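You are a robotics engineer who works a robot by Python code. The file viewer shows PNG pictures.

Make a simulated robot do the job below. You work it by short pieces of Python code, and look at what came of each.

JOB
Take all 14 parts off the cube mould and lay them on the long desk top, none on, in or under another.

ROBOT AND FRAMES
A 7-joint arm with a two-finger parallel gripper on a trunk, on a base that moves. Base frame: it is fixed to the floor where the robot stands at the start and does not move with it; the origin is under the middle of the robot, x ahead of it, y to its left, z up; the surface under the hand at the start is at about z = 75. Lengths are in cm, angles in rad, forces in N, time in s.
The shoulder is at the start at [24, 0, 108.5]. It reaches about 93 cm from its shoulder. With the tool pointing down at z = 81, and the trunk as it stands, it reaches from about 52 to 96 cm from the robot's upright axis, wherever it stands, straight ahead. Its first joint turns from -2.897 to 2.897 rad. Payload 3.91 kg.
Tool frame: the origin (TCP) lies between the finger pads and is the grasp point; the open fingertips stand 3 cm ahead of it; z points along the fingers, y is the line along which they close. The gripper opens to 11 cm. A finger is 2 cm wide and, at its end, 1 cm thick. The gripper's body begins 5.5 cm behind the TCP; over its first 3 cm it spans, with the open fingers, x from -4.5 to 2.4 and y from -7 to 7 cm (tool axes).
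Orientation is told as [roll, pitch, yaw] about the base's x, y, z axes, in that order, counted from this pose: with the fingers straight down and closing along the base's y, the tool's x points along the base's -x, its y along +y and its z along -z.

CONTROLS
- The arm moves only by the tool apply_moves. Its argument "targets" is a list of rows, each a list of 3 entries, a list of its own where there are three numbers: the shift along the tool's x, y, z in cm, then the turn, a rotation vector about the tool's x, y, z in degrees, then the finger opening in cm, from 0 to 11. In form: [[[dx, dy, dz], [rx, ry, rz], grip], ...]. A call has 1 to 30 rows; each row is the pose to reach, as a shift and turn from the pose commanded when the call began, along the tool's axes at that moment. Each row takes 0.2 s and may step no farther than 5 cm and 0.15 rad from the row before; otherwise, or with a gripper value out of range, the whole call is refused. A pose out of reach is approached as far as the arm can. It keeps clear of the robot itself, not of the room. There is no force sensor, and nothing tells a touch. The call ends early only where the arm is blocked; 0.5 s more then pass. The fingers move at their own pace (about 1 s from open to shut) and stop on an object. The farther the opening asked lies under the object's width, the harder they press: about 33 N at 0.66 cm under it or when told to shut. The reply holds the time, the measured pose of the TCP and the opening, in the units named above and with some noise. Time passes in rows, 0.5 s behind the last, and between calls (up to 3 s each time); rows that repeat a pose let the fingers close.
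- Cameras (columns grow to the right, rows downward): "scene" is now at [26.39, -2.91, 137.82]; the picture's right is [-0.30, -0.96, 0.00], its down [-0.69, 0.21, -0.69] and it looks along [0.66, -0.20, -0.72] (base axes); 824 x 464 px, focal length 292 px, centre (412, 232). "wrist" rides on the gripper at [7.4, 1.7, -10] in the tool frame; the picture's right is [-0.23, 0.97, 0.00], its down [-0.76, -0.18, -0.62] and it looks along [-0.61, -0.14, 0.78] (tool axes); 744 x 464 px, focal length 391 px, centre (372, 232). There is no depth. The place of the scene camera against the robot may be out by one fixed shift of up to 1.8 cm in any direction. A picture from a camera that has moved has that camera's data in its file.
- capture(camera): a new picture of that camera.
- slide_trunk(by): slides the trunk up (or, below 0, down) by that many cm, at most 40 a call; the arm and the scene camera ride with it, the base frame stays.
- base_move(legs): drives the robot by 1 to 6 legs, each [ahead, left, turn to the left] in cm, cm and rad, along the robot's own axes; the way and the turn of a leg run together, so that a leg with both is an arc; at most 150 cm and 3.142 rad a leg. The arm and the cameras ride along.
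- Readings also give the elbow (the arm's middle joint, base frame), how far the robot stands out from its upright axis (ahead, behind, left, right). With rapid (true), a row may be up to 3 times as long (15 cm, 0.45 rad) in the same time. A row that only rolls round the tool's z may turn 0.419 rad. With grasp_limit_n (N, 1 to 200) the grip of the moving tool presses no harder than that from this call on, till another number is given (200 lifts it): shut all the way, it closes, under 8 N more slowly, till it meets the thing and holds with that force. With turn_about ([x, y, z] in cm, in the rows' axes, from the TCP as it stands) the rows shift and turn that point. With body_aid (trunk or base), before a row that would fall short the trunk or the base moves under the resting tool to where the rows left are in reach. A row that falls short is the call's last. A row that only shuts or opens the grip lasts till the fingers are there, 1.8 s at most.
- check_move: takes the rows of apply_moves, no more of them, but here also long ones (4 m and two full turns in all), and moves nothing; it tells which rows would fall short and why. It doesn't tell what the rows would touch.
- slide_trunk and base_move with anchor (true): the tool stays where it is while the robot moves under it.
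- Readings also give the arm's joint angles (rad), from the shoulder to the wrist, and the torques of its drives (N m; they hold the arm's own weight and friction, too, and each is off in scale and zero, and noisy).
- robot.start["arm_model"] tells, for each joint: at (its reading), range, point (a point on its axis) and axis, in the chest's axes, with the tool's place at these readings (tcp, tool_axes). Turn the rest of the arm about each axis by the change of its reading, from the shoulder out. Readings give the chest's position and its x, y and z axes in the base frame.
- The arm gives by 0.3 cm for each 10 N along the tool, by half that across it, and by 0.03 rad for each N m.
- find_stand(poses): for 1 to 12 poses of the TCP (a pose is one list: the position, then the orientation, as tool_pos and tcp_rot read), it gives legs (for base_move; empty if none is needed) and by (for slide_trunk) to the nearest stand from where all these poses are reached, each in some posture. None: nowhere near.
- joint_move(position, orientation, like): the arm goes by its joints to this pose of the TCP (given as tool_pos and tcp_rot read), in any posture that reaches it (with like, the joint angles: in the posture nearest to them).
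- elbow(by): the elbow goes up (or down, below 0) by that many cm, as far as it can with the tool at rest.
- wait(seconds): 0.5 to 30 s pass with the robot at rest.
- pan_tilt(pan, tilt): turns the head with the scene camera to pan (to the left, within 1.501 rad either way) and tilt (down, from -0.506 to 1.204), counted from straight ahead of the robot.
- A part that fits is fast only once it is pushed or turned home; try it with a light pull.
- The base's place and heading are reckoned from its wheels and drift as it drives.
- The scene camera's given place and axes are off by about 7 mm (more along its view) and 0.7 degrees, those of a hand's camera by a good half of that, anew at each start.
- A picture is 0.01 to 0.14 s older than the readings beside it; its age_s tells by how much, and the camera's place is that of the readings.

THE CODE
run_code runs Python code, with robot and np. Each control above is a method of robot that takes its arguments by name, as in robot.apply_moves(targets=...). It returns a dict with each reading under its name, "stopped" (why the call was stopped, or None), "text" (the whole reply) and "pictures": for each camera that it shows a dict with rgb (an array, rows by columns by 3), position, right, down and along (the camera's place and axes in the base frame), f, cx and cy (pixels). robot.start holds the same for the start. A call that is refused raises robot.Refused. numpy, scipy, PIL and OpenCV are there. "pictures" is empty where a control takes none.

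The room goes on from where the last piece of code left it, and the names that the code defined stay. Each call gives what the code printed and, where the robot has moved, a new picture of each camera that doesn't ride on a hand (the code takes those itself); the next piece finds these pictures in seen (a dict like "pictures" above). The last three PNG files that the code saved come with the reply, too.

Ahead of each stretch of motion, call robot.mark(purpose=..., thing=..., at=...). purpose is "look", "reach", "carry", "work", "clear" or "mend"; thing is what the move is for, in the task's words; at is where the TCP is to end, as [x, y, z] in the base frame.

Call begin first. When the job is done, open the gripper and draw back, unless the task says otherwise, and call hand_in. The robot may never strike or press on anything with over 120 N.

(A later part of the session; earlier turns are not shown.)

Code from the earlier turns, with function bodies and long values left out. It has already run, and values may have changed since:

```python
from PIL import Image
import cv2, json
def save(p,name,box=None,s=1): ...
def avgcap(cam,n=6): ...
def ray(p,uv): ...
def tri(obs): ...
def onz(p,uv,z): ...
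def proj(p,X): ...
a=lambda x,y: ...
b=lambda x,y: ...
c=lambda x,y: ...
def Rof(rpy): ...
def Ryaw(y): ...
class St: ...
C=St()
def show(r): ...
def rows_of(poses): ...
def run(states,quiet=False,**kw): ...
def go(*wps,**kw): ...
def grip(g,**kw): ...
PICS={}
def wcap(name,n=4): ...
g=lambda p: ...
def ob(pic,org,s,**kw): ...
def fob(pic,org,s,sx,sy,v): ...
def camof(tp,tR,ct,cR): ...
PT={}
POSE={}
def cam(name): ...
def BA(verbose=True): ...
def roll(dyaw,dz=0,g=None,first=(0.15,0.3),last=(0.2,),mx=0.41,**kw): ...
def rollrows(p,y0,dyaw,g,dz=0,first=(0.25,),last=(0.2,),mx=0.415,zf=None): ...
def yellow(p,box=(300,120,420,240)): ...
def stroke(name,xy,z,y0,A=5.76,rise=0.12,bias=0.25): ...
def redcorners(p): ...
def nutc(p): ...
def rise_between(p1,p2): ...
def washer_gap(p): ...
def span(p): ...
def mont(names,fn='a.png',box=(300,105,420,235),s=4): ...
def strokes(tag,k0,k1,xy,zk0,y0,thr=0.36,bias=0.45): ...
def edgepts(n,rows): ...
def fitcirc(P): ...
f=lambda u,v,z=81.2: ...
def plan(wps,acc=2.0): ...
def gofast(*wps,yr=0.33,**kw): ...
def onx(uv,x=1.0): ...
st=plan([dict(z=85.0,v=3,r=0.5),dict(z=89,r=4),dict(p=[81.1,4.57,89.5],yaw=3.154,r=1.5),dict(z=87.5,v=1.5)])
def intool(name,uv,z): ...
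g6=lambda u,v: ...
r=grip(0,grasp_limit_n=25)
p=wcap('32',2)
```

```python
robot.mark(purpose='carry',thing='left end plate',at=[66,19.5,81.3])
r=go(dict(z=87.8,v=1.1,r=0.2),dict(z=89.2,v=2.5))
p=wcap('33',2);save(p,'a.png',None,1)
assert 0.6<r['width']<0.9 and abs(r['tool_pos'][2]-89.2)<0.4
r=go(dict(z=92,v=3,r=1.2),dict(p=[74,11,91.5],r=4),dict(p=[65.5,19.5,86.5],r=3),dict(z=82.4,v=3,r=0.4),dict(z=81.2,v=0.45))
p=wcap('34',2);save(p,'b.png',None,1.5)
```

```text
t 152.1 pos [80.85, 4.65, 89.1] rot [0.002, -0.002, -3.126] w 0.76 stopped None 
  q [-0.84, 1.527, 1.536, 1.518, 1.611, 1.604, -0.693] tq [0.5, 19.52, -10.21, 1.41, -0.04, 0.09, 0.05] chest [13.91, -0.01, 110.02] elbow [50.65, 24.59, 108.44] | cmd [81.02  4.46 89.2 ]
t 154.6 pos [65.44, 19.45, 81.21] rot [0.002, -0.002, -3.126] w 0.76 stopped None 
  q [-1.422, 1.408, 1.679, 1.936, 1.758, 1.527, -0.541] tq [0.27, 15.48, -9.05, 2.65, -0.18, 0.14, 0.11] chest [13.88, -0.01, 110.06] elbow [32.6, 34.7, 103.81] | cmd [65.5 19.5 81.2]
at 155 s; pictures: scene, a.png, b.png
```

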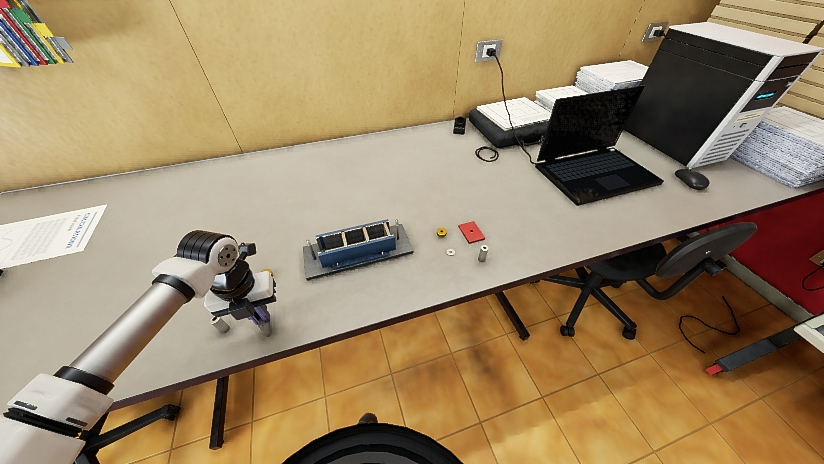

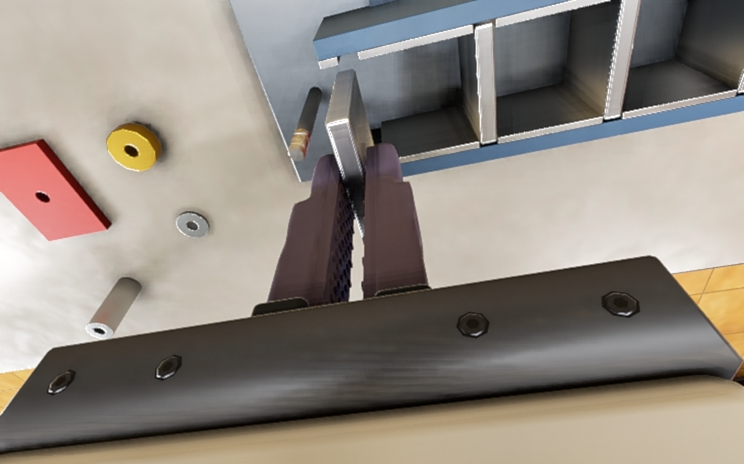

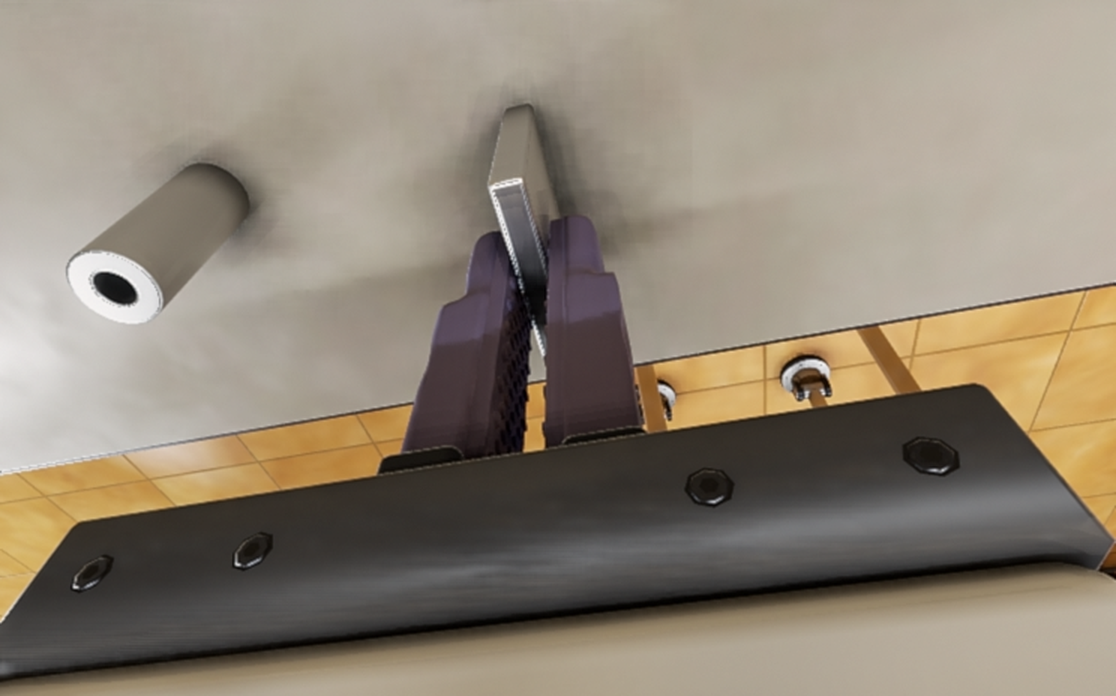

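```python
def blob(name,uv,rad=9,dark=True):
    im=cv2.cvtColor(PICS[name]['rgb'],cv2.COLOR_RGB2GRAY).astype(float);u,v=int(uv[0]),int(uv[1]);w=im[v-rad:v+rad+1,u-rad:u+rad+1]
    m=(w<(np.percentile(w,3)+np.percentile(w,85))/2).astype(np.uint8);n,l,st,ce=cv2.connectedComponentsWithStats(m);i=l[rad,rad];return ce[i]+[u-rad+.5,v-rad+.5]
u1=blob('34',(115/1.5,288/1.5),18);u2=blob('33',(100,331),8);print(u1,u2)
print('sleeve top',tri([(cam('34'),u1),(cam('33'),u2)]))
print('washer',tri([(cam('30'),(375/2,486/2)),(cam('29'),(617,105)),(cam('33'),(193,225))]))
ims=[np.array(Image.fromarray(PICS[n]['rgb']).crop((310,55,400,165)).resize((450,550),Image.BICUBIC)) for n in ('32','33','34')]
Image.fromarray(np.hstack(ims)).save('a.png')
```

```text
[ 76.79 192.2 ] [ 99.18 331.  ]
sleeve top (array([67.6 , 29.12, 79.73]), [0.03, 0.03])
washer (array([72.86, 19.97, 75.18]), [0.04, 0.03, 0.07])
at 155 s; pictures: a.png
```

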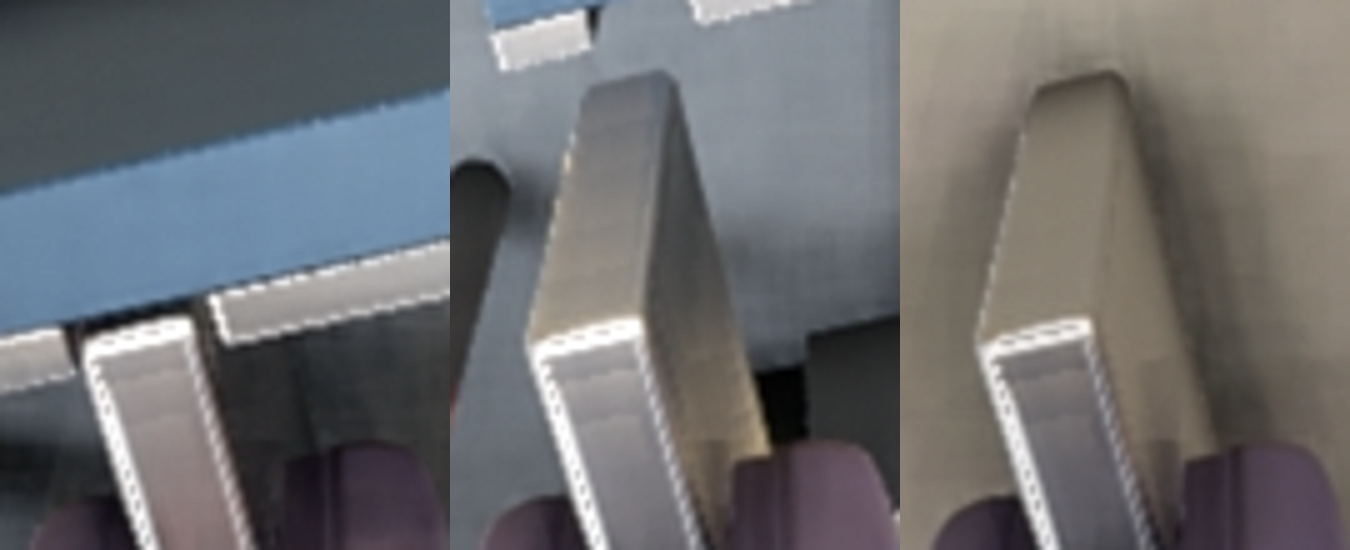

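```python
r=run(np.array([np.r_[C.p-[0,0,0.15],C.e,0]]))
robot.mark(purpose='clear',thing='left end plate',at=[65.5,19.5,85])
r=grip(2.4)
p=wcap('35',2)
ims=[np.array(Image.fromarray(PICS[n]['rgb']).crop((300,55,420,255)).resize((480,800),Image.BICUBIC)) for n in ('34','35')]
Image.fromarray(np.hstack(ims)).save('a.png')
```

```text
t 154.9 pos [65.44, 19.44, 81.21] rot [0.0, -0.002, -3.126] w 0.76 stopped None 
  q [-1.422, 1.408, 1.679, 1.936, 1.758, 1.529, -0.541] tq [0.61, 13.71, -7.46, 1.84, 0.15, -0.12, 0.13] chest [13.88, -0.02, 110.06] elbow [32.6, 34.7, 103.81] | cmd [65.5  19.5  81.05]
t 155.7 pos [65.47, 19.44, 80.94] rot [0.0, -0.002, -3.126] w 2.36 stopped None 
  q [-1.422, 1.407, 1.682, 1.934, 1.761, 1.527, -0.541] tq [-0.32, 15.35, -9.38, 2.99, 0.04, -0.01, 0.07] chest [13.9, -0.01, 110.05] elbow [32.46, 34.28, 103.79] | cmd [65.5  19.5  81.05]
at 156 s; pictures: scene, a.png
```

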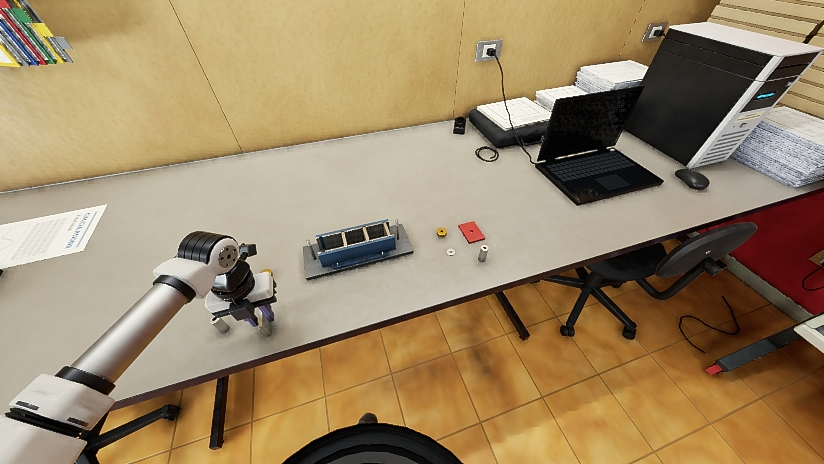

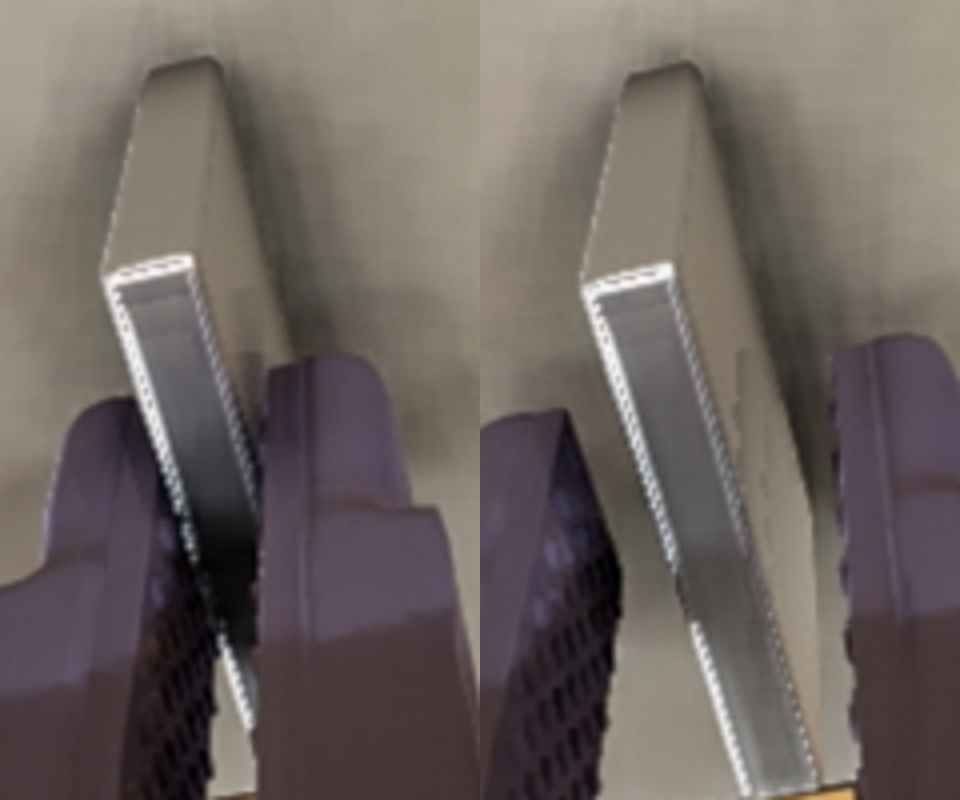

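```python
robot.mark(purpose='reach',thing='left divider plate',at=[81.1,-1.28,82.6])
r=go(dict(z=84.3,v=2.2,r=0.3),dict(z=89,r=4),dict(p=[81.15,-1.33,88.5],r=2.5),dict(z=85.0,v=2))
p=wcap('36',2)
def plate_off(name,z=81.25):
    # bright top face of the plate under the hand: centre line in tool axes
    im=PICS[name]['rgb'].astype(float);tp,tR=PICS[name]['meas'][0],Rof(PICS[name]['meas'][1]);c_=cam(name)
    xs=np.arange(-4.2,4.2,0.02);ys=np.arange(-4,4,0.02);Y,X=np.meshgrid(ys,-xs)
    P=tp+X[...,None]*tR[:,0]+Y[...,None]*tR[:,1];P[...,2]=z;uv=proj(c_,P)-0.5
    o=cv2.remap(PICS[name]['rgb'],uv[...,0].astype(np.float32),uv[...,1].astype(np.float32),cv2.INTER_CUBIC)
    o=cv2.resize(o,None,fx=2,fy=2,interpolation=cv2.INTER_CUBIC)
    cv2.line(o,(400,0),(400,840),(0,255,0),1);cv2.line(o,(0,420),(800,420),(0,255,0),1)
    return o   # 100 px a cm; right = tool +y, up = tool +x
Image.fromarray(plate_off('36')).save('a.png')
```

```text
t 158.3 pos [81.02, -1.25, 84.87] rot [0.001, 0.001, -3.126] w 2.36 stopped None 
  q [-0.738, 1.48, 1.587, 1.515, 1.66, 1.55, -0.794] tq [-0.14, 18.84, -9.53, 2.59, 0.1, -0.04, 0.05] chest [13.9, -0.01, 109.66] elbow [52.97, 21.5, 106.37] | cmd [81.15 -1.33 85.  ]
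at 158 s; pictures: scene, a.png
```

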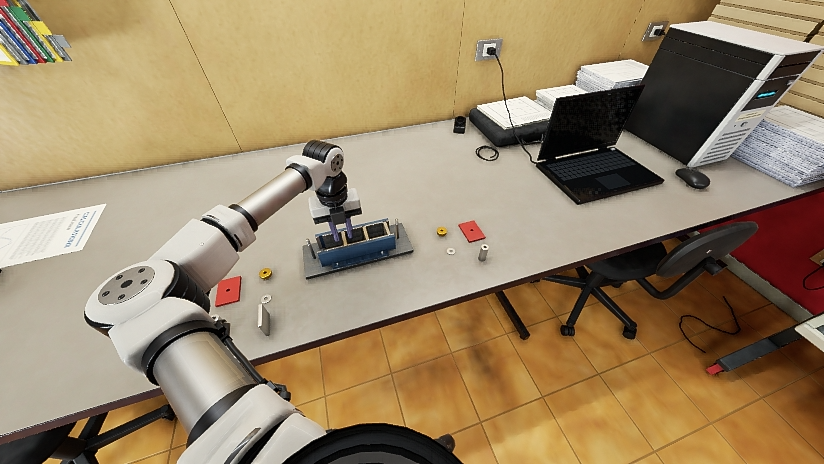

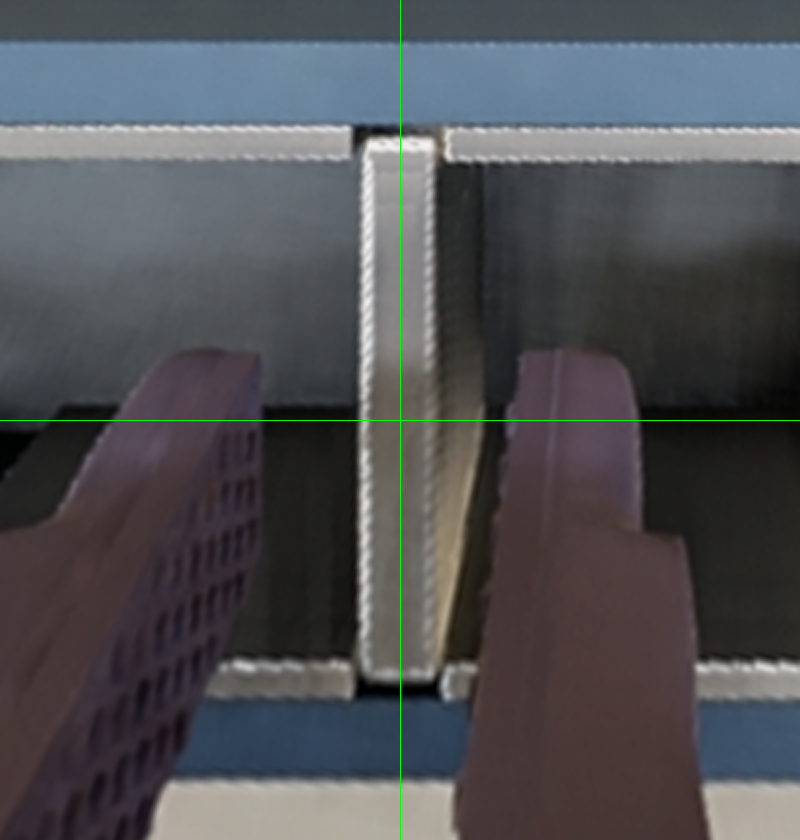

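```python
def take_plate(name,p,dest,ztop=89.6):
    r=go(dict(p=p,v=1.2),quiet=True)
    r=grip(0,grasp_limit_n=25);zp=r['tool_pos'][2]
    assert 0.6<r['width']<0.9
    robot.mark(purpose='carry',thing=name,at=[dest[0],dest[1],81.2])
    mid=np.r_[0.55*np.array(p[:2])+0.45*np.array(dest),ztop]
    r=go(dict(z=87.8,v=1.2,r=0.2),dict(z=ztop+0.3,v=3,r=1.2),dict(p=mid,r=4),dict(p=[dest[0],dest[1],85.5],r=2.5),dict(z=82.3,v=3,r=0.4),dict(z=81.1,v=0.45))
    assert 0.6<r['width']<0.9
    return zp,r
zp,r=take_plate('left divider plate',[81.2,-1.32,82.6],[65.5,11.5])
pa=wcap('37',2);print(zp-r['tool_pos'][2])
assert r['tool_pos'][2]>81.05
robot.mark(purpose='clear',thing='left divider plate',at=[65.5,11.5,85])
grip(2.4)
pb=wcap('38',2);save(pb,'b.png')
robot.mark(purpose='reach',thing='right divider plate',at=[81.2,-7.08,82.6])
r=go(dict(z=84.3,v=2.2,r=0.3),dict(z=88.5,r=4),dict(p=[81.28,-7.13,88.0],r=2.5),dict(z=85.0,v=2))
p=wcap('39',2);Image.fromarray(plate_off('39')).save('a.png')
```

```text
t 160.6 pos [81.13, -1.25, 82.65] rot [0.001, 0.003, -3.128] w 0.79 stopped None 
  q [-0.733, 1.452, 1.613, 1.499, 1.686, 1.518, -0.785] tq [0.14, 19.04, -9.44, 2.24, -0.05, 0.03, 0.1] chest [13.9, -0.01, 109.66] elbow [52.88, 21.19, 104.93] | cmd [81.2  -1.32 82.6 ]
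t 163.7 pos [65.6, 11.46, 81.28] rot [0.001, 0.003, -3.128] w 0.78 stopped None 
  q [-1.304, 1.408, 1.696, 2.03, 1.772, 1.529, -0.756] tq [0.5, 14.95, -8.79, 2.94, -0.11, -0.09, 0.03] chest [13.92, -0.05, 110.15] elbow [36.39, 33.14, 103.69] | cmd [65.5 11.5 81.1]
1.3700000000000045
t 164.4 pos [65.64, 11.52, 81.04] rot [0.0, 0.003, -3.128] w 2.35 stopped None 
  q [-1.304, 1.408, 1.7, 2.03, 1.773, 1.527, -0.756] tq [-0.14, 14.35, -9.06, 3.16, 0.04, -0.01, 0.04] chest [13.92, -0.05, 110.14] elbow [36.39, 33.14, 103.69] | cmd [65.5 11.5 81.1]
t 166.8 pos [81.39, -7.23, 85.1] rot [0.0, 0.001, -3.128] w 2.35 stopped None 
  q [-0.616, 1.468, 1.576, 1.477, 1.672, 1.555, -0.876] tq [-0.3, 19.09, -9.16, 2.19, 0.07, -0.05, 0.06] chest [13.98, 0.05, 110.23] elbow [55.19, 17.73, 106.56] | cmd [81.28 -7.13 85.  ]
at 167 s; pictures: scene, b.png, a.png
```

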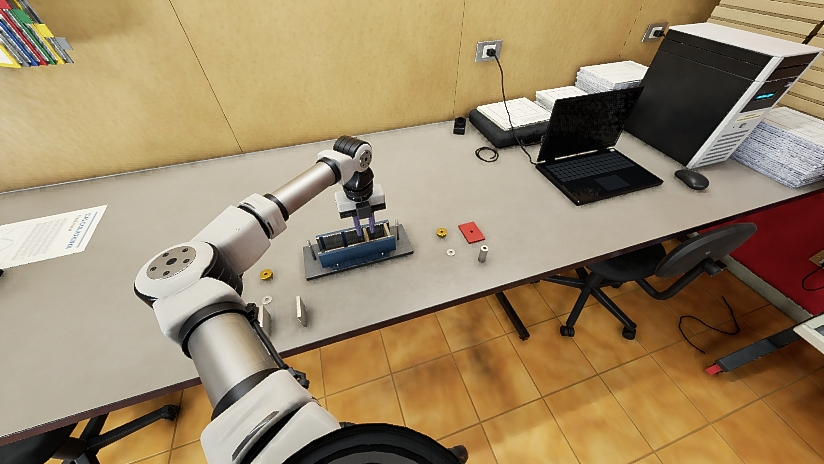

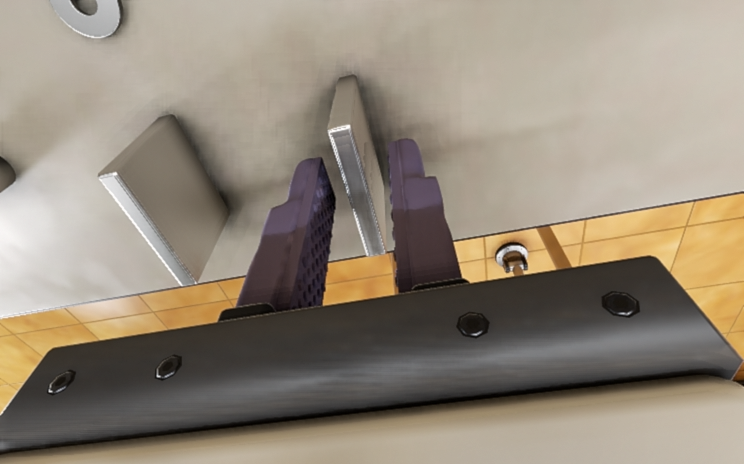

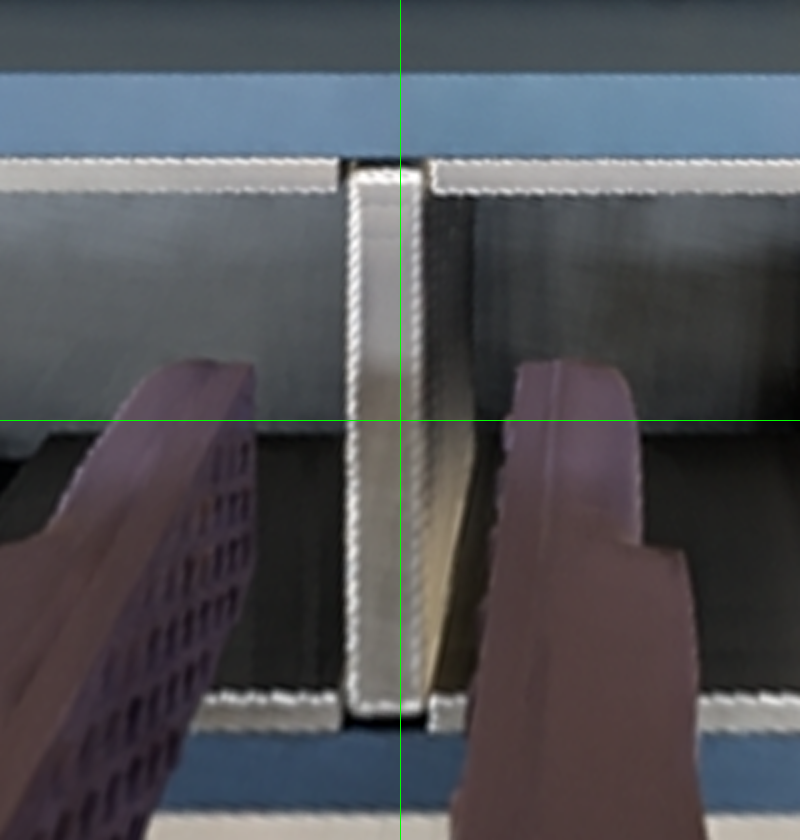

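```python
zp,r=take_plate('right divider plate',[81.17,-7.03,82.6],[65.5,-27.5],ztop=90)
pa=wcap('40',2);print(zp-r['tool_pos'][2])
assert r['tool_pos'][2]>81.1
robot.mark(purpose='clear',thing='right divider plate',at=[65.5,-27.5,85])
grip(2.4)
pb=wcap('41',2);save(pb,'b.png')
robot.mark(purpose='reach',thing='right end plate',at=[81.28,-12.88,82.6])
st=plan([dict(z=84.3,v=2.2,r=0.3),dict(z=89,r=4),dict(p=[81.28,-12.88,89.5],r=1.5),dict(z=87.5,v=1.5)])
st[st[:,1]>-25,6]=1.4
r=run(st)
p=wcap('42',2);Image.fromarray(plate_off('42')).save('a.png')
print(proj(cam('42'),PT['stud']));save(p,'c.png',(250,30,490,230),5)
```

```text
t 169.2 pos [81.17, -7.04, 82.88] rot [0.001, 0.003, -3.128] w 0.77 stopped None 
  q [-0.621, 1.44, 1.606, 1.475, 1.698, 1.522, -0.873] tq [0.05, 18.54, -9.37, 2.11, 0.02, 0.07, 0.1] chest [13.98, 0.05, 110.23] elbow [54.94, 17.88, 105.56] | cmd [81.17 -7.03 82.6 ]
t 172.4 pos [65.65, -27.4, 81.27] rot [0.001, 0.003, -3.128] w 0.76 stopped None 
  q [-0.328, 1.408, 1.648, 1.796, 1.747, 1.531, -1.491] tq [0.63, 14.26, -7.4, 2.0, 0.2, -0.15, 0.13] chest [13.98, -0.05, 109.99] elbow [58.93, 8.11, 103.69] | cmd [ 65.5 -27.5  81.1]
1.6099999999999994
t 173.2 pos [65.61, -27.36, 81.04] rot [0.001, 0.003, -3.128] w 2.33 stopped None 
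  q [-0.328, 1.405, 1.653, 1.794, 1.751, 1.527, -1.491] tq [-0.09, 17.0, -9.64, 3.14, 0.1, 0.01, 0.07] chest [13.98, -0.05, 109.97] elbow [58.79, 7.97, 103.7] | cmd [ 65.5 -27.5  81.1]
t 175.8 pos [81.03, -12.81, 87.53] rot [0.003, 0.003, -3.128] w 1.35 stopped None 
  q [-0.508, 1.487, 1.538, 1.454, 1.658, 1.59, -0.958] tq [0.52, 19.72, -9.9, 1.8, -0.06, 0.08, 0.1] chest [14.04, 0.02, 110.35] elbow [56.98, 14.64, 107.32] | cmd [ 81.28 -12.88  87.5 ]
[435.49 143.58]
at 176 s; pictures: scene, b.png, a.png, c.png
```

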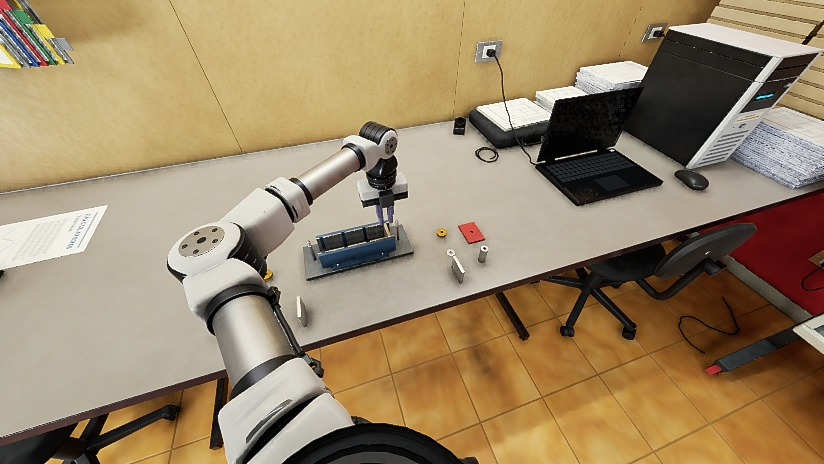

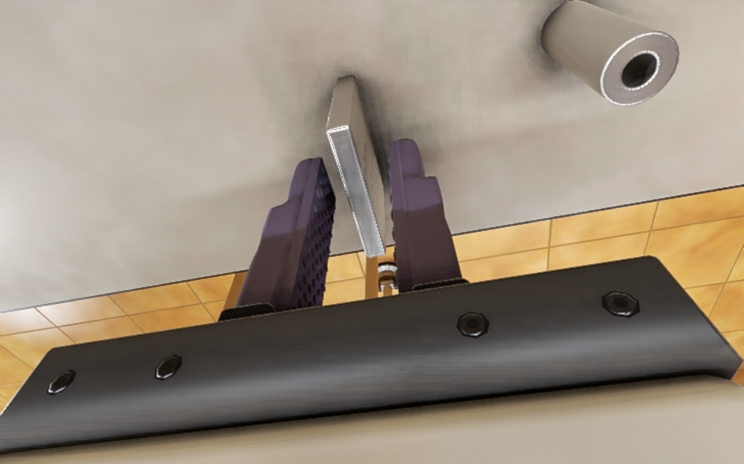

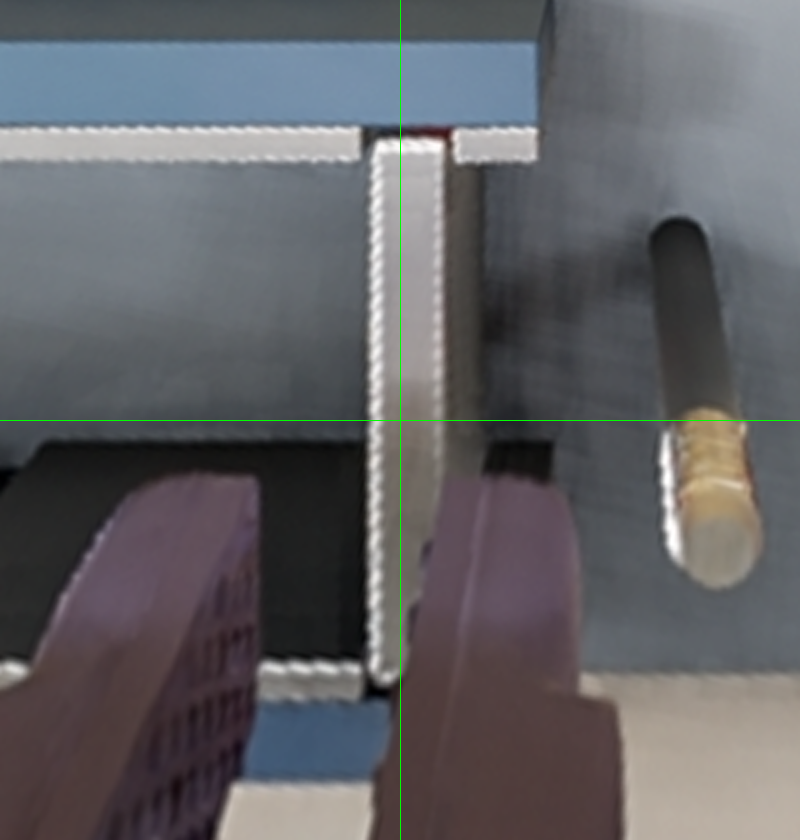

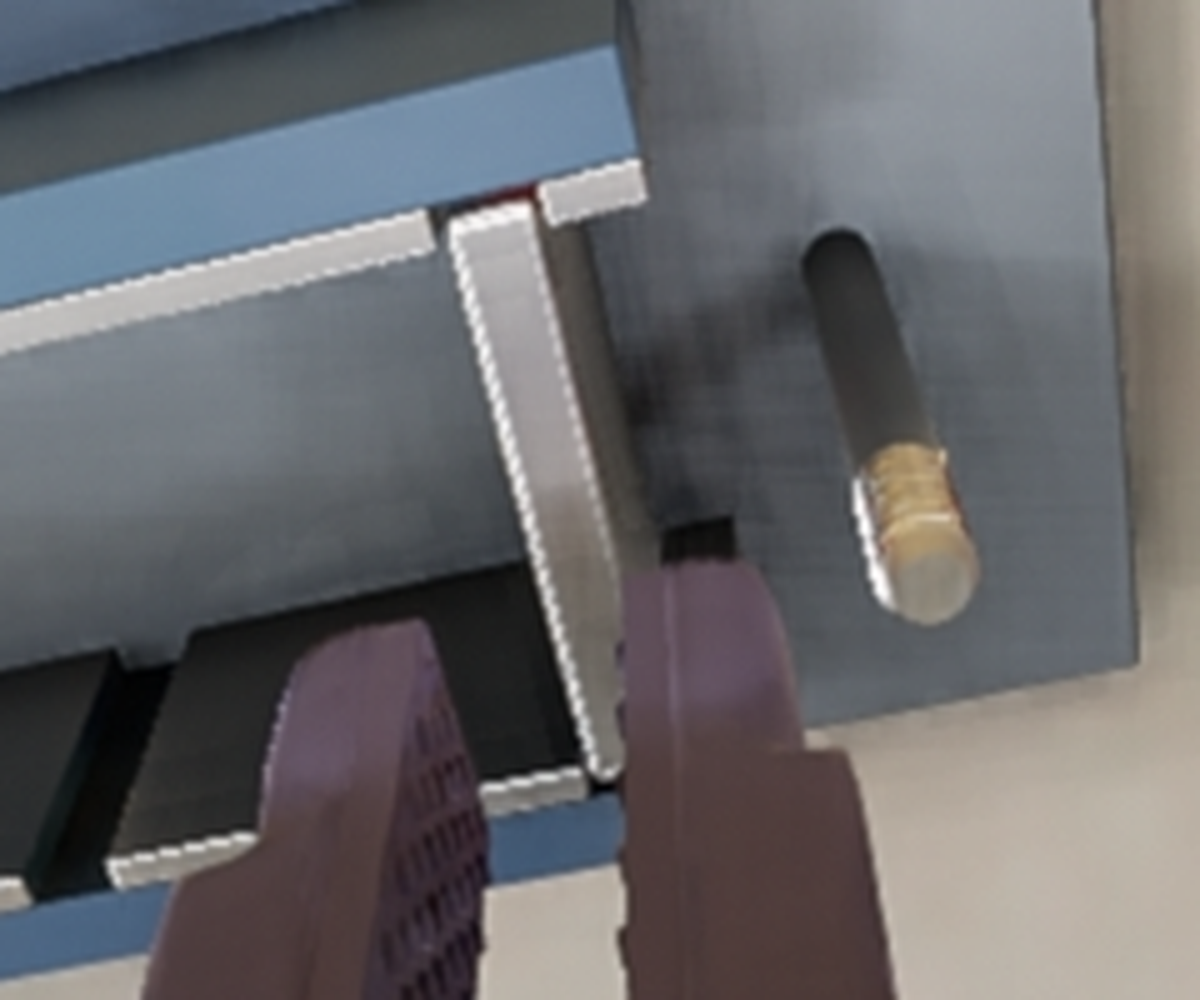

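```python
zp,r=take_plate('right end plate',[81.3,-12.9,82.6],[65.5,-19.8],ztop=91)
pa=wcap('43',2);print(zp-r['tool_pos'][2])
assert r['tool_pos'][2]>81.1
robot.mark(purpose='clear',thing='right end plate',at=[65.5,-19.8,85])
grip(2.4)
pb=wcap('44',2);save(pb,'b.png')
robot.mark(purpose='reach',thing='near side wall',at=[78.03,-4.24,81.4])
st=plan([dict(z=84.5,v=2.2,r=0.3),dict(z=88,r=2.5),dict(p=[78.05,-4.24,88.5],yaw=1.583,r=2),dict(z=85.5,v=2)])
st[st[:,1]>-17,6]=3.2
r=run(st)
p=wcap('45',2);Image.fromarray(plate_off('45')).save('a.png');save(p,'c.png',None,1.5)
```

```text
t 178.0 pos [81.22, -12.87, 82.59] rot [0.002, 0.005, -3.128] w 0.75 stopped None 
  q [-0.499, 1.429, 1.595, 1.428, 1.71, 1.524, -0.946] tq [0.23, 19.72, -9.19, 2.78, 0.01, 0.0, 0.07] chest [14.04, 0.01, 110.35] elbow [57.04, 14.22, 105.19] | cmd [ 81.3 -12.9  82.6]
t 181.2 pos [65.57, -20.05, 81.25] rot [0.002, 0.004, -3.129] w 0.74 stopped None 
  q [-0.532, 1.403, 1.67, 1.929, 1.766, 1.534, -1.421] tq [0.73, 15.92, -9.18, 2.83, -0.03, -0.06, 0.13] chest [14.05, -0.03, 110.03] elbow [56.16, 15.28, 103.64] | cmd [ 65.5 -19.8  81.1]
1.3400000000000034
t 182.0 pos [65.55, -19.94, 81.02] rot [0.002, 0.004, -3.129] w 2.33 stopped None 
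  q [-0.532, 1.403, 1.674, 1.929, 1.768, 1.532, -1.421] tq [-0.13, 15.3, -9.63, 2.93, -0.02, 0.04, 0.06] chest [14.06, -0.04, 110.02] elbow [56.4, 15.08, 103.16] | cmd [ 65.5 -19.8  81.1]
t 185.6 pos [77.99, -4.24, 85.35] rot [0.004, 0.003, 1.581] w 3.16 stopped None 
  q [-0.74, 1.494, 1.599, 1.63, 1.644, 1.548, 0.667] tq [0.31, 17.74, -9.68, 1.82, 0.05, -0.04, -0.02] chest [14.07, -0.04, 110.0] elbow [53.07, 21.74, 106.89] | cmd [78.05 -4.24 85.5 ]
at 186 s; pictures: scene, b.png, a.png, c.png
```

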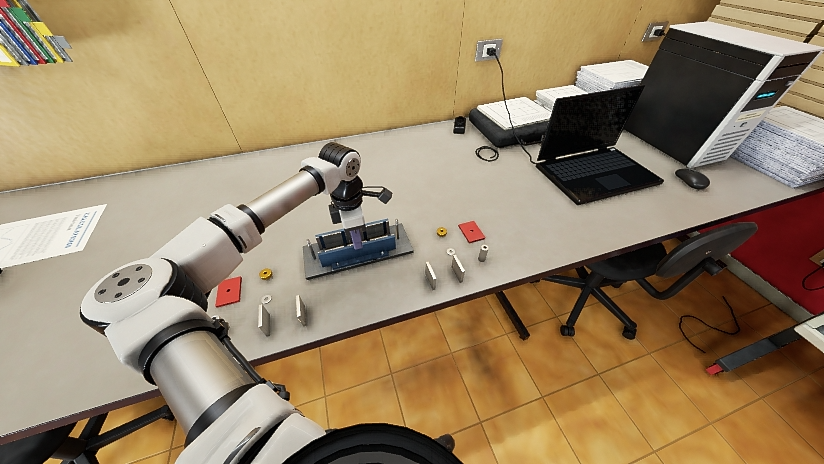

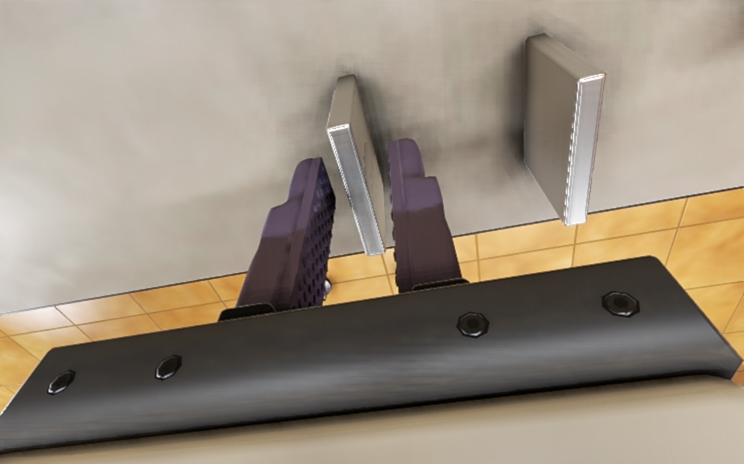

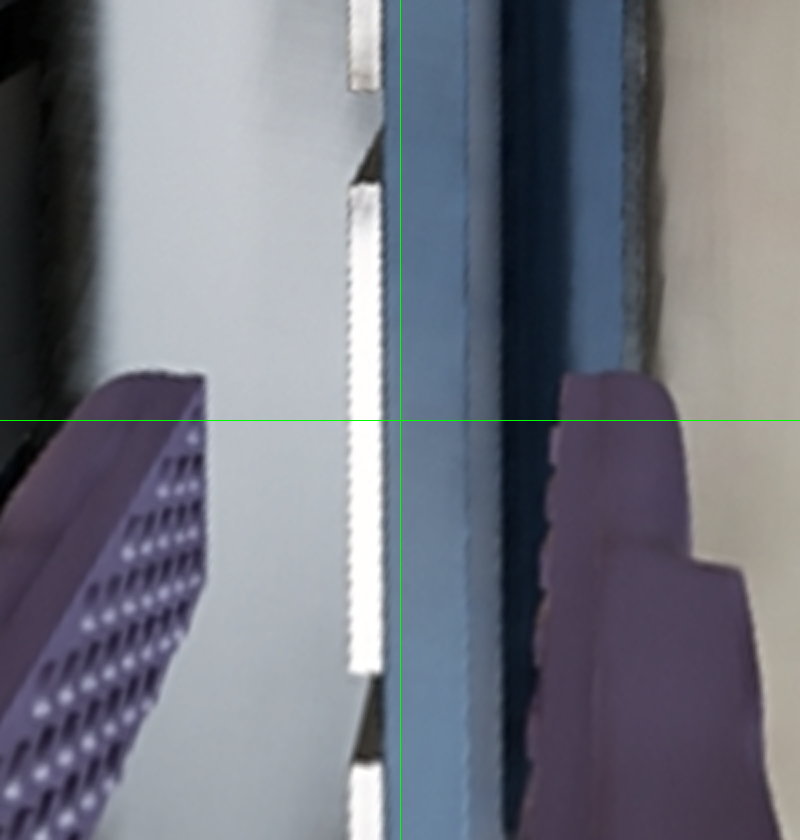

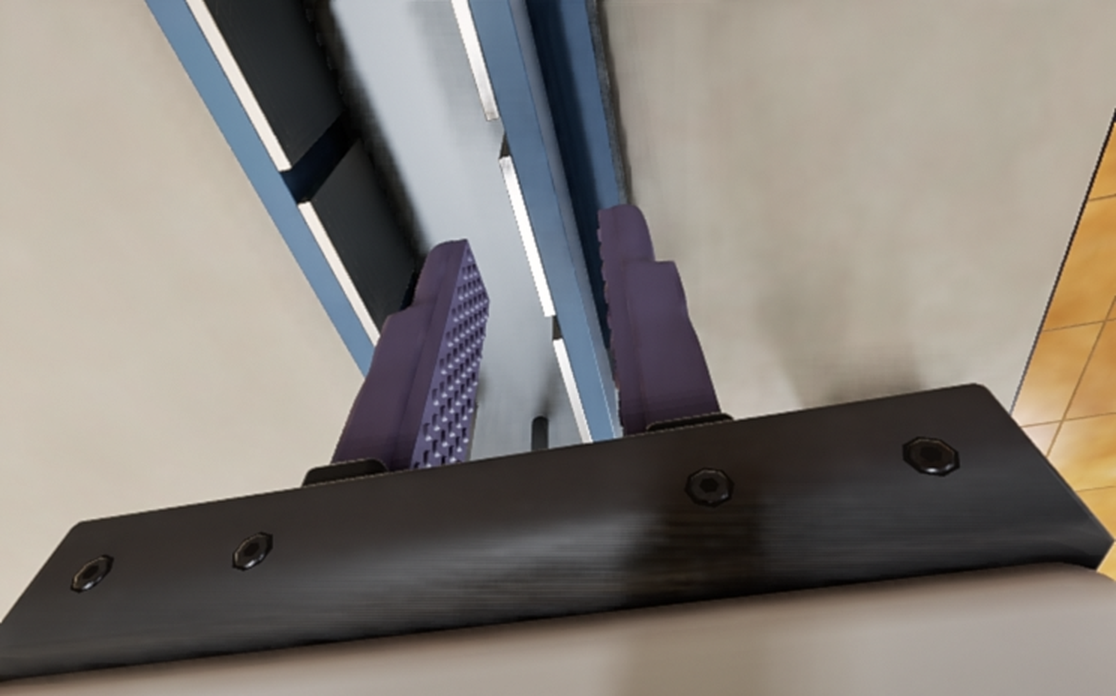

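```python
r=go(dict(p=[77.98,-4.17,81.4],v=1.8))
r=grip(0,grasp_limit_n=200);zp=r['tool_pos'][2]
assert 1.0<r['width']<1.35
pa=wcap('46',2)
robot.mark(purpose='carry',thing='near side wall',at=[69.5,-4.2,80.1])
r=go(dict(z=83.3,v=0.6,r=0.1),dict(z=84.6,v=1.2))
pb=wcap('47',2)
Image.fromarray(np.hstack([pa['rgb'][:320,150:600],pb['rgb'][:320,150:600]])).resize((1440,512),Image.LANCZOS).save('a.png')
S=robot.capture(camera='scene')['pictures']['scene'];save(S,'b.png',(280,190,440,300),8)
```

```text
t 186.5 pos [78.0, -3.94, 81.21] rot [0.004, 0.003, 1.582] w 3.16 stopped None 
  q [-0.744, 1.443, 1.658, 1.62, 1.696, 1.491, 0.67] tq [-0.08, 17.69, -9.84, 2.49, -0.03, -0.04, 0.01] chest [14.06, -0.04, 110.01] elbow [52.55, 21.59, 105.18] | cmd [77.98 -4.17 81.4 ]
t 187.5 pos [78.05, -4.12, 81.24] rot [-0.005, 0.008, 1.582] w 1.2 stopped None 
  q [-0.749, 1.443, 1.658, 1.625, 1.703, 1.484, 0.67] tq [0.33, 16.8, -8.92, 2.79, -0.67, 0.51, 0.06] chest [14.08, -0.04, 110.0] elbow [52.43, 21.86, 105.36] | cmd [77.98 -4.17 81.4 ]
t 189.0 pos [78.14, -4.27, 84.49] rot [-0.001, 0.001, 1.584] w 1.2 stopped None 
  q [-0.745, 1.491, 1.616, 1.637, 1.653, 1.529, 0.663] tq [0.66, 20.7, -12.96, 2.47, 0.01, -0.03, 0.03] chest [13.96, 0.1, 109.8] elbow [52.76, 21.84, 107.24] | cmd [77.98 -4.17 84.6 ]
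at 189 s; pictures: scene, a.png, b.png
```

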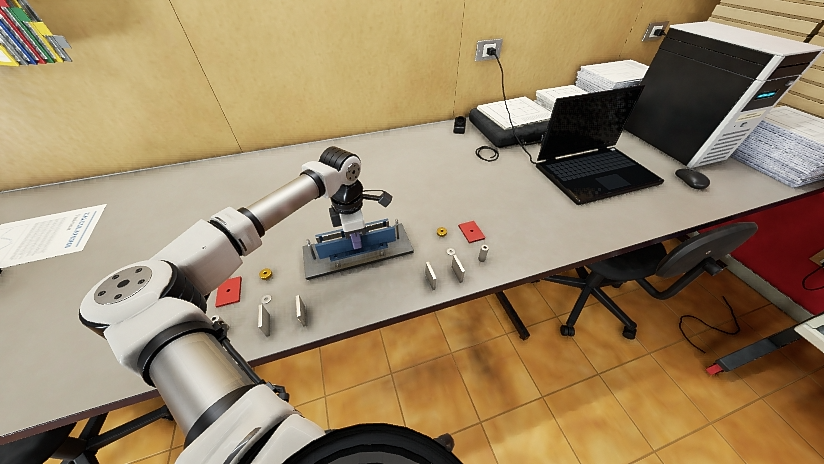

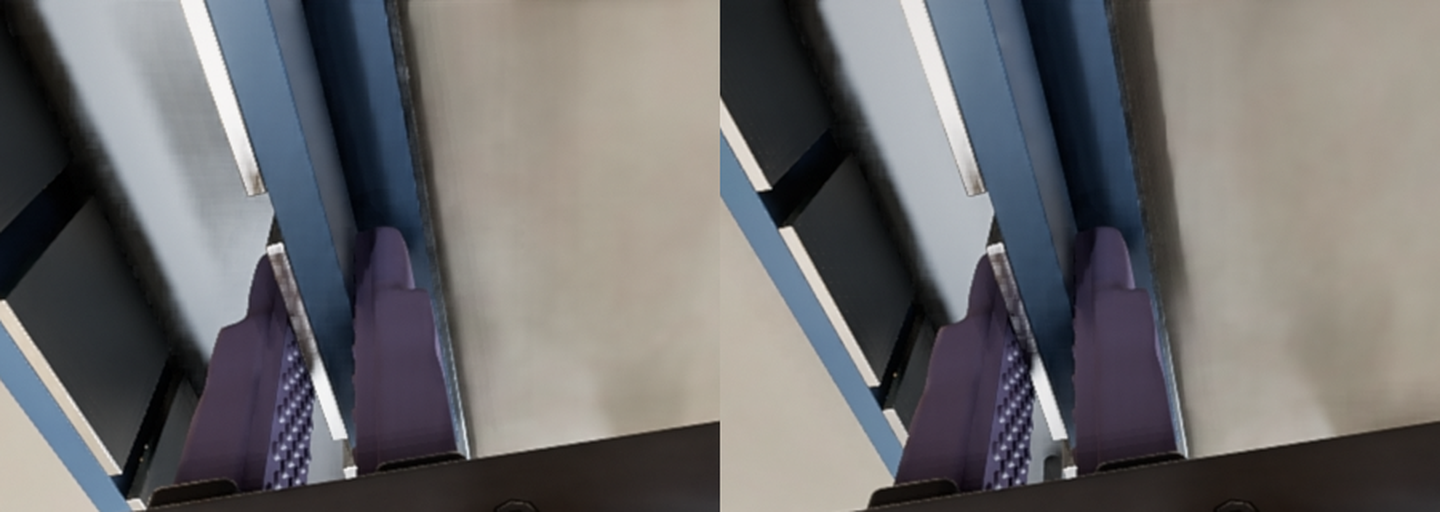

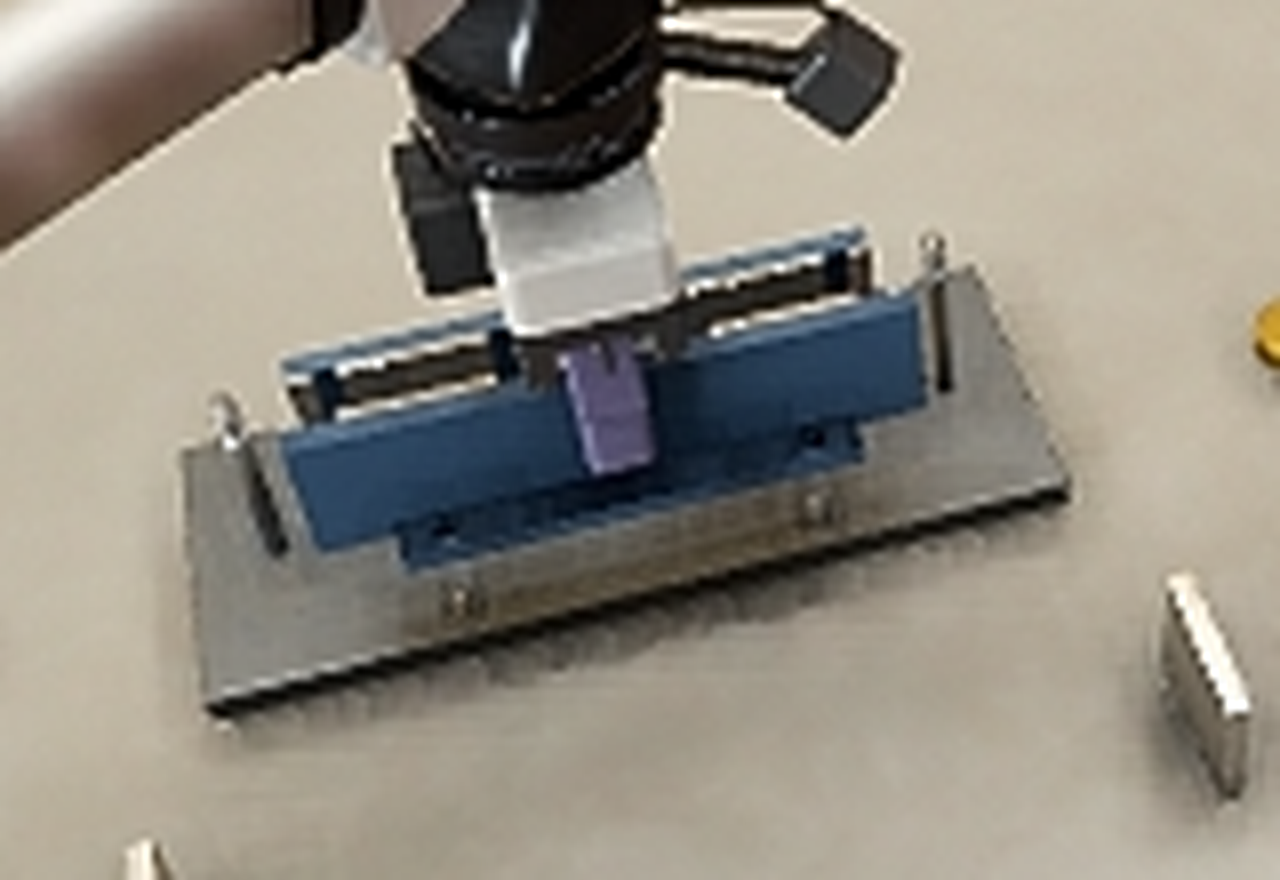

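```python
r=go(dict(p=[68.5,-4.17,84.4],v=3,r=2.5),dict(z=80.9,v=2.2,r=0.3),dict(z=79.8,v=0.45))
pa=wcap('48',2);print(zp-r['tool_pos'][2])
robot.mark(purpose='clear',thing='near side wall',at=[68.5,-4.2,85])
grip(3.2)
pb=wcap('49',2)
Image.fromarray(np.hstack([pa['rgb'][:320,150:600],pb['rgb'][:320,150:600]])).resize((1440,512),Image.LANCZOS).save('b.png')
robot.mark(purpose='reach',thing='far side wall',at=[84.25,-4.17,81.3])
r=go(dict(z=84,v=2.5,r=0.3),dict(z=87,r=2.5),dict(p=[84.25,-4.17,87.5],r=2),dict(z=85.3,v=2))
p=wcap('50',2);Image.fromarray(plate_off('50')).save('a.png')
print(robot.check_move(targets=rows_of([([91.3,-4.17,84.6],C.R,1),([91.3,-4.17,79.8],C.R,1)]))['text'])
```

```text
t 190.9 pos [68.5, -4.25, 79.65] rot [-0.002, 0.005, 1.584] w 1.2 stopped None 
  q [-0.911, 1.422, 1.731, 1.972, 1.77, 1.48, 0.476] tq [-0.77, 16.03, -11.08, 2.88, 0.05, 0.14, 0.13] chest [14.04, -0.1, 110.07] elbow [48.61, 25.65, 104.17] | cmd [68.5  -4.17 79.8 ]
1.5899999999999892
t 191.8 pos [68.27, -4.18, 79.61] rot [-0.002, 0.005, 1.584] w 3.19 stopped None 
  q [-0.911, 1.421, 1.733, 1.972, 1.772, 1.478, 0.476] tq [-0.18, 15.03, -9.13, 3.05, 0.05, 0.02, 0.07] chest [14.01, -0.1, 110.07] elbow [48.61, 25.65, 104.17] | cmd [68.5  -4.17 79.8 ]
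t 193.8 pos [84.22, -4.16, 85.27] rot [-0.002, 0.002, 1.585] w 3.19 stopped None 
  q [-0.611, 1.508, 1.6, 1.356, 1.625, 1.527, 0.812] tq [-0.52, 19.78, -9.09, 1.86, 0.02, -0.03, 0.06] chest [14.06, -0.01, 109.95] elbow [55.38, 17.61, 107.66] | cmd [84.25 -4.17 85.3 ]
every row is in reach
at 194 s; pictures: scene, b.png, a.png
```

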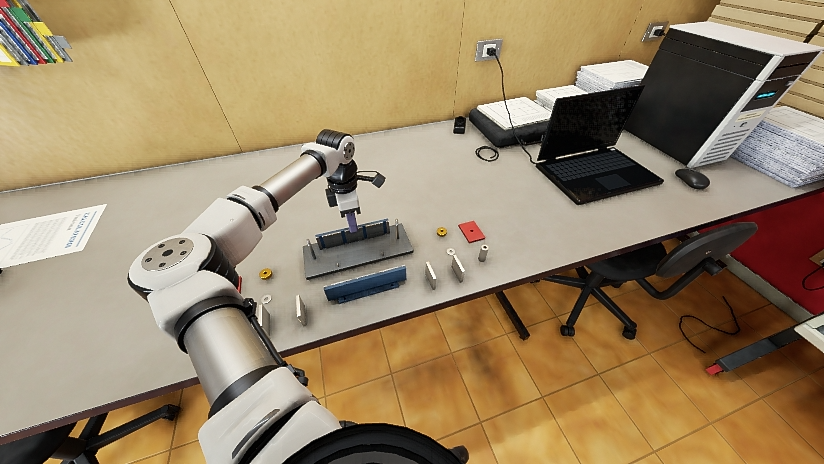

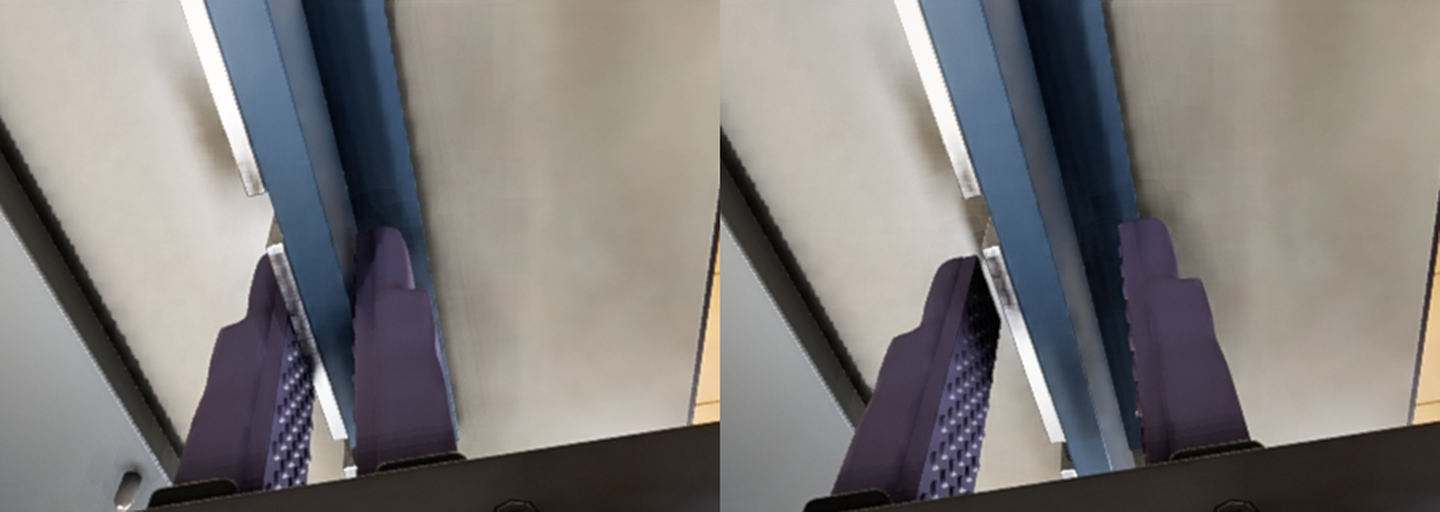

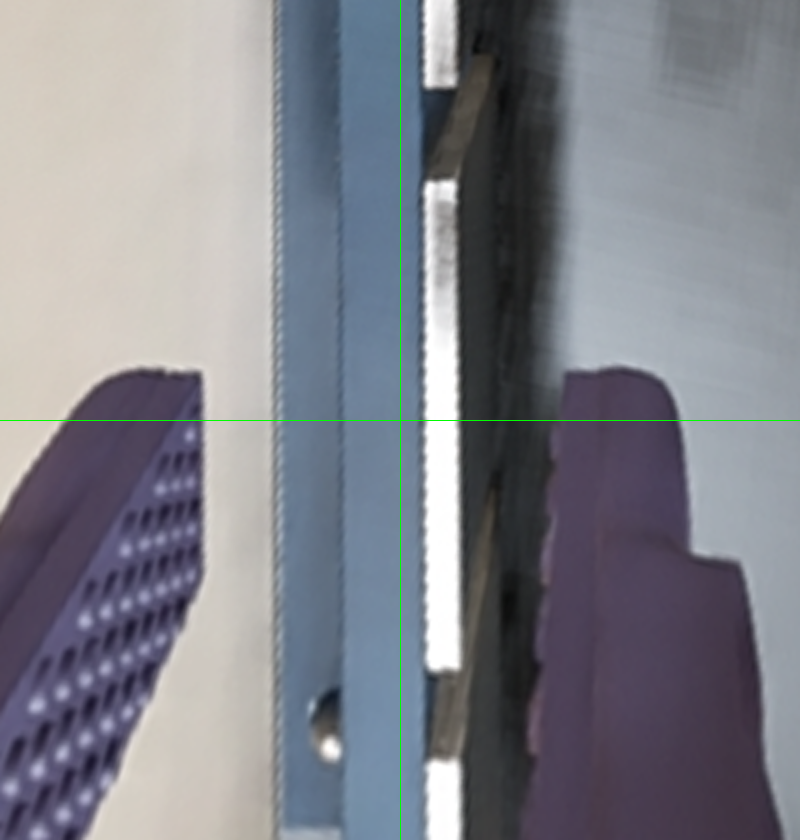

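```python
r=go(dict(p=[84.25,-4.17,81.4],v=1.8),quiet=True)
r=grip(0,grasp_limit_n=200);zp=r['tool_pos'][2]
assert 1.0<r['width']<1.35
robot.mark(purpose='carry',thing='far side wall',at=[91.5,-4.2,79.9])
r=go(dict(z=83.3,v=0.6,r=0.1),dict(z=84.8,v=1.4,r=0.7),dict(p=[91.5,-4.17,84.6],v=2.6,r=2.0),dict(z=80.9,v=2.0,r=0.3),dict(z=79.85,v=0.45))
pa=wcap('51',2);print(zp-r['tool_pos'][2]);save(pa,'a.png',None,1.5)
```

```text
t 195.6 pos [84.24, -4.23, 81.14] rot [-0.002, 0.002, 1.581] w 1.21 stopped None 
  q [-0.602, 1.457, 1.642, 1.333, 1.663, 1.473, 0.82] tq [0.36, 20.75, -9.36, 1.65, 0.1, -0.09, 0.09] chest [14.06, -0.02, 109.95] elbow [55.46, 17.25, 105.68] | cmd [84.25 -4.17 81.4 ]
t 198.2 pos [91.43, -4.14, 79.69] rot [0.0, 0.004, 1.581] w 1.21 stopped None 
  q [-0.38, 1.429, 1.607, 0.873, 1.655, 1.45, 1.059] tq [0.24, 24.97, -8.35, 1.88, 0.05, -0.44, 0.08] chest [14.06, 0.03, 110.23] elbow [58.63, 10.02, 105.12] | cmd [91.5  -4.17 79.85]
1.4500000000000028
at 198 s; pictures: scene, a.png
```

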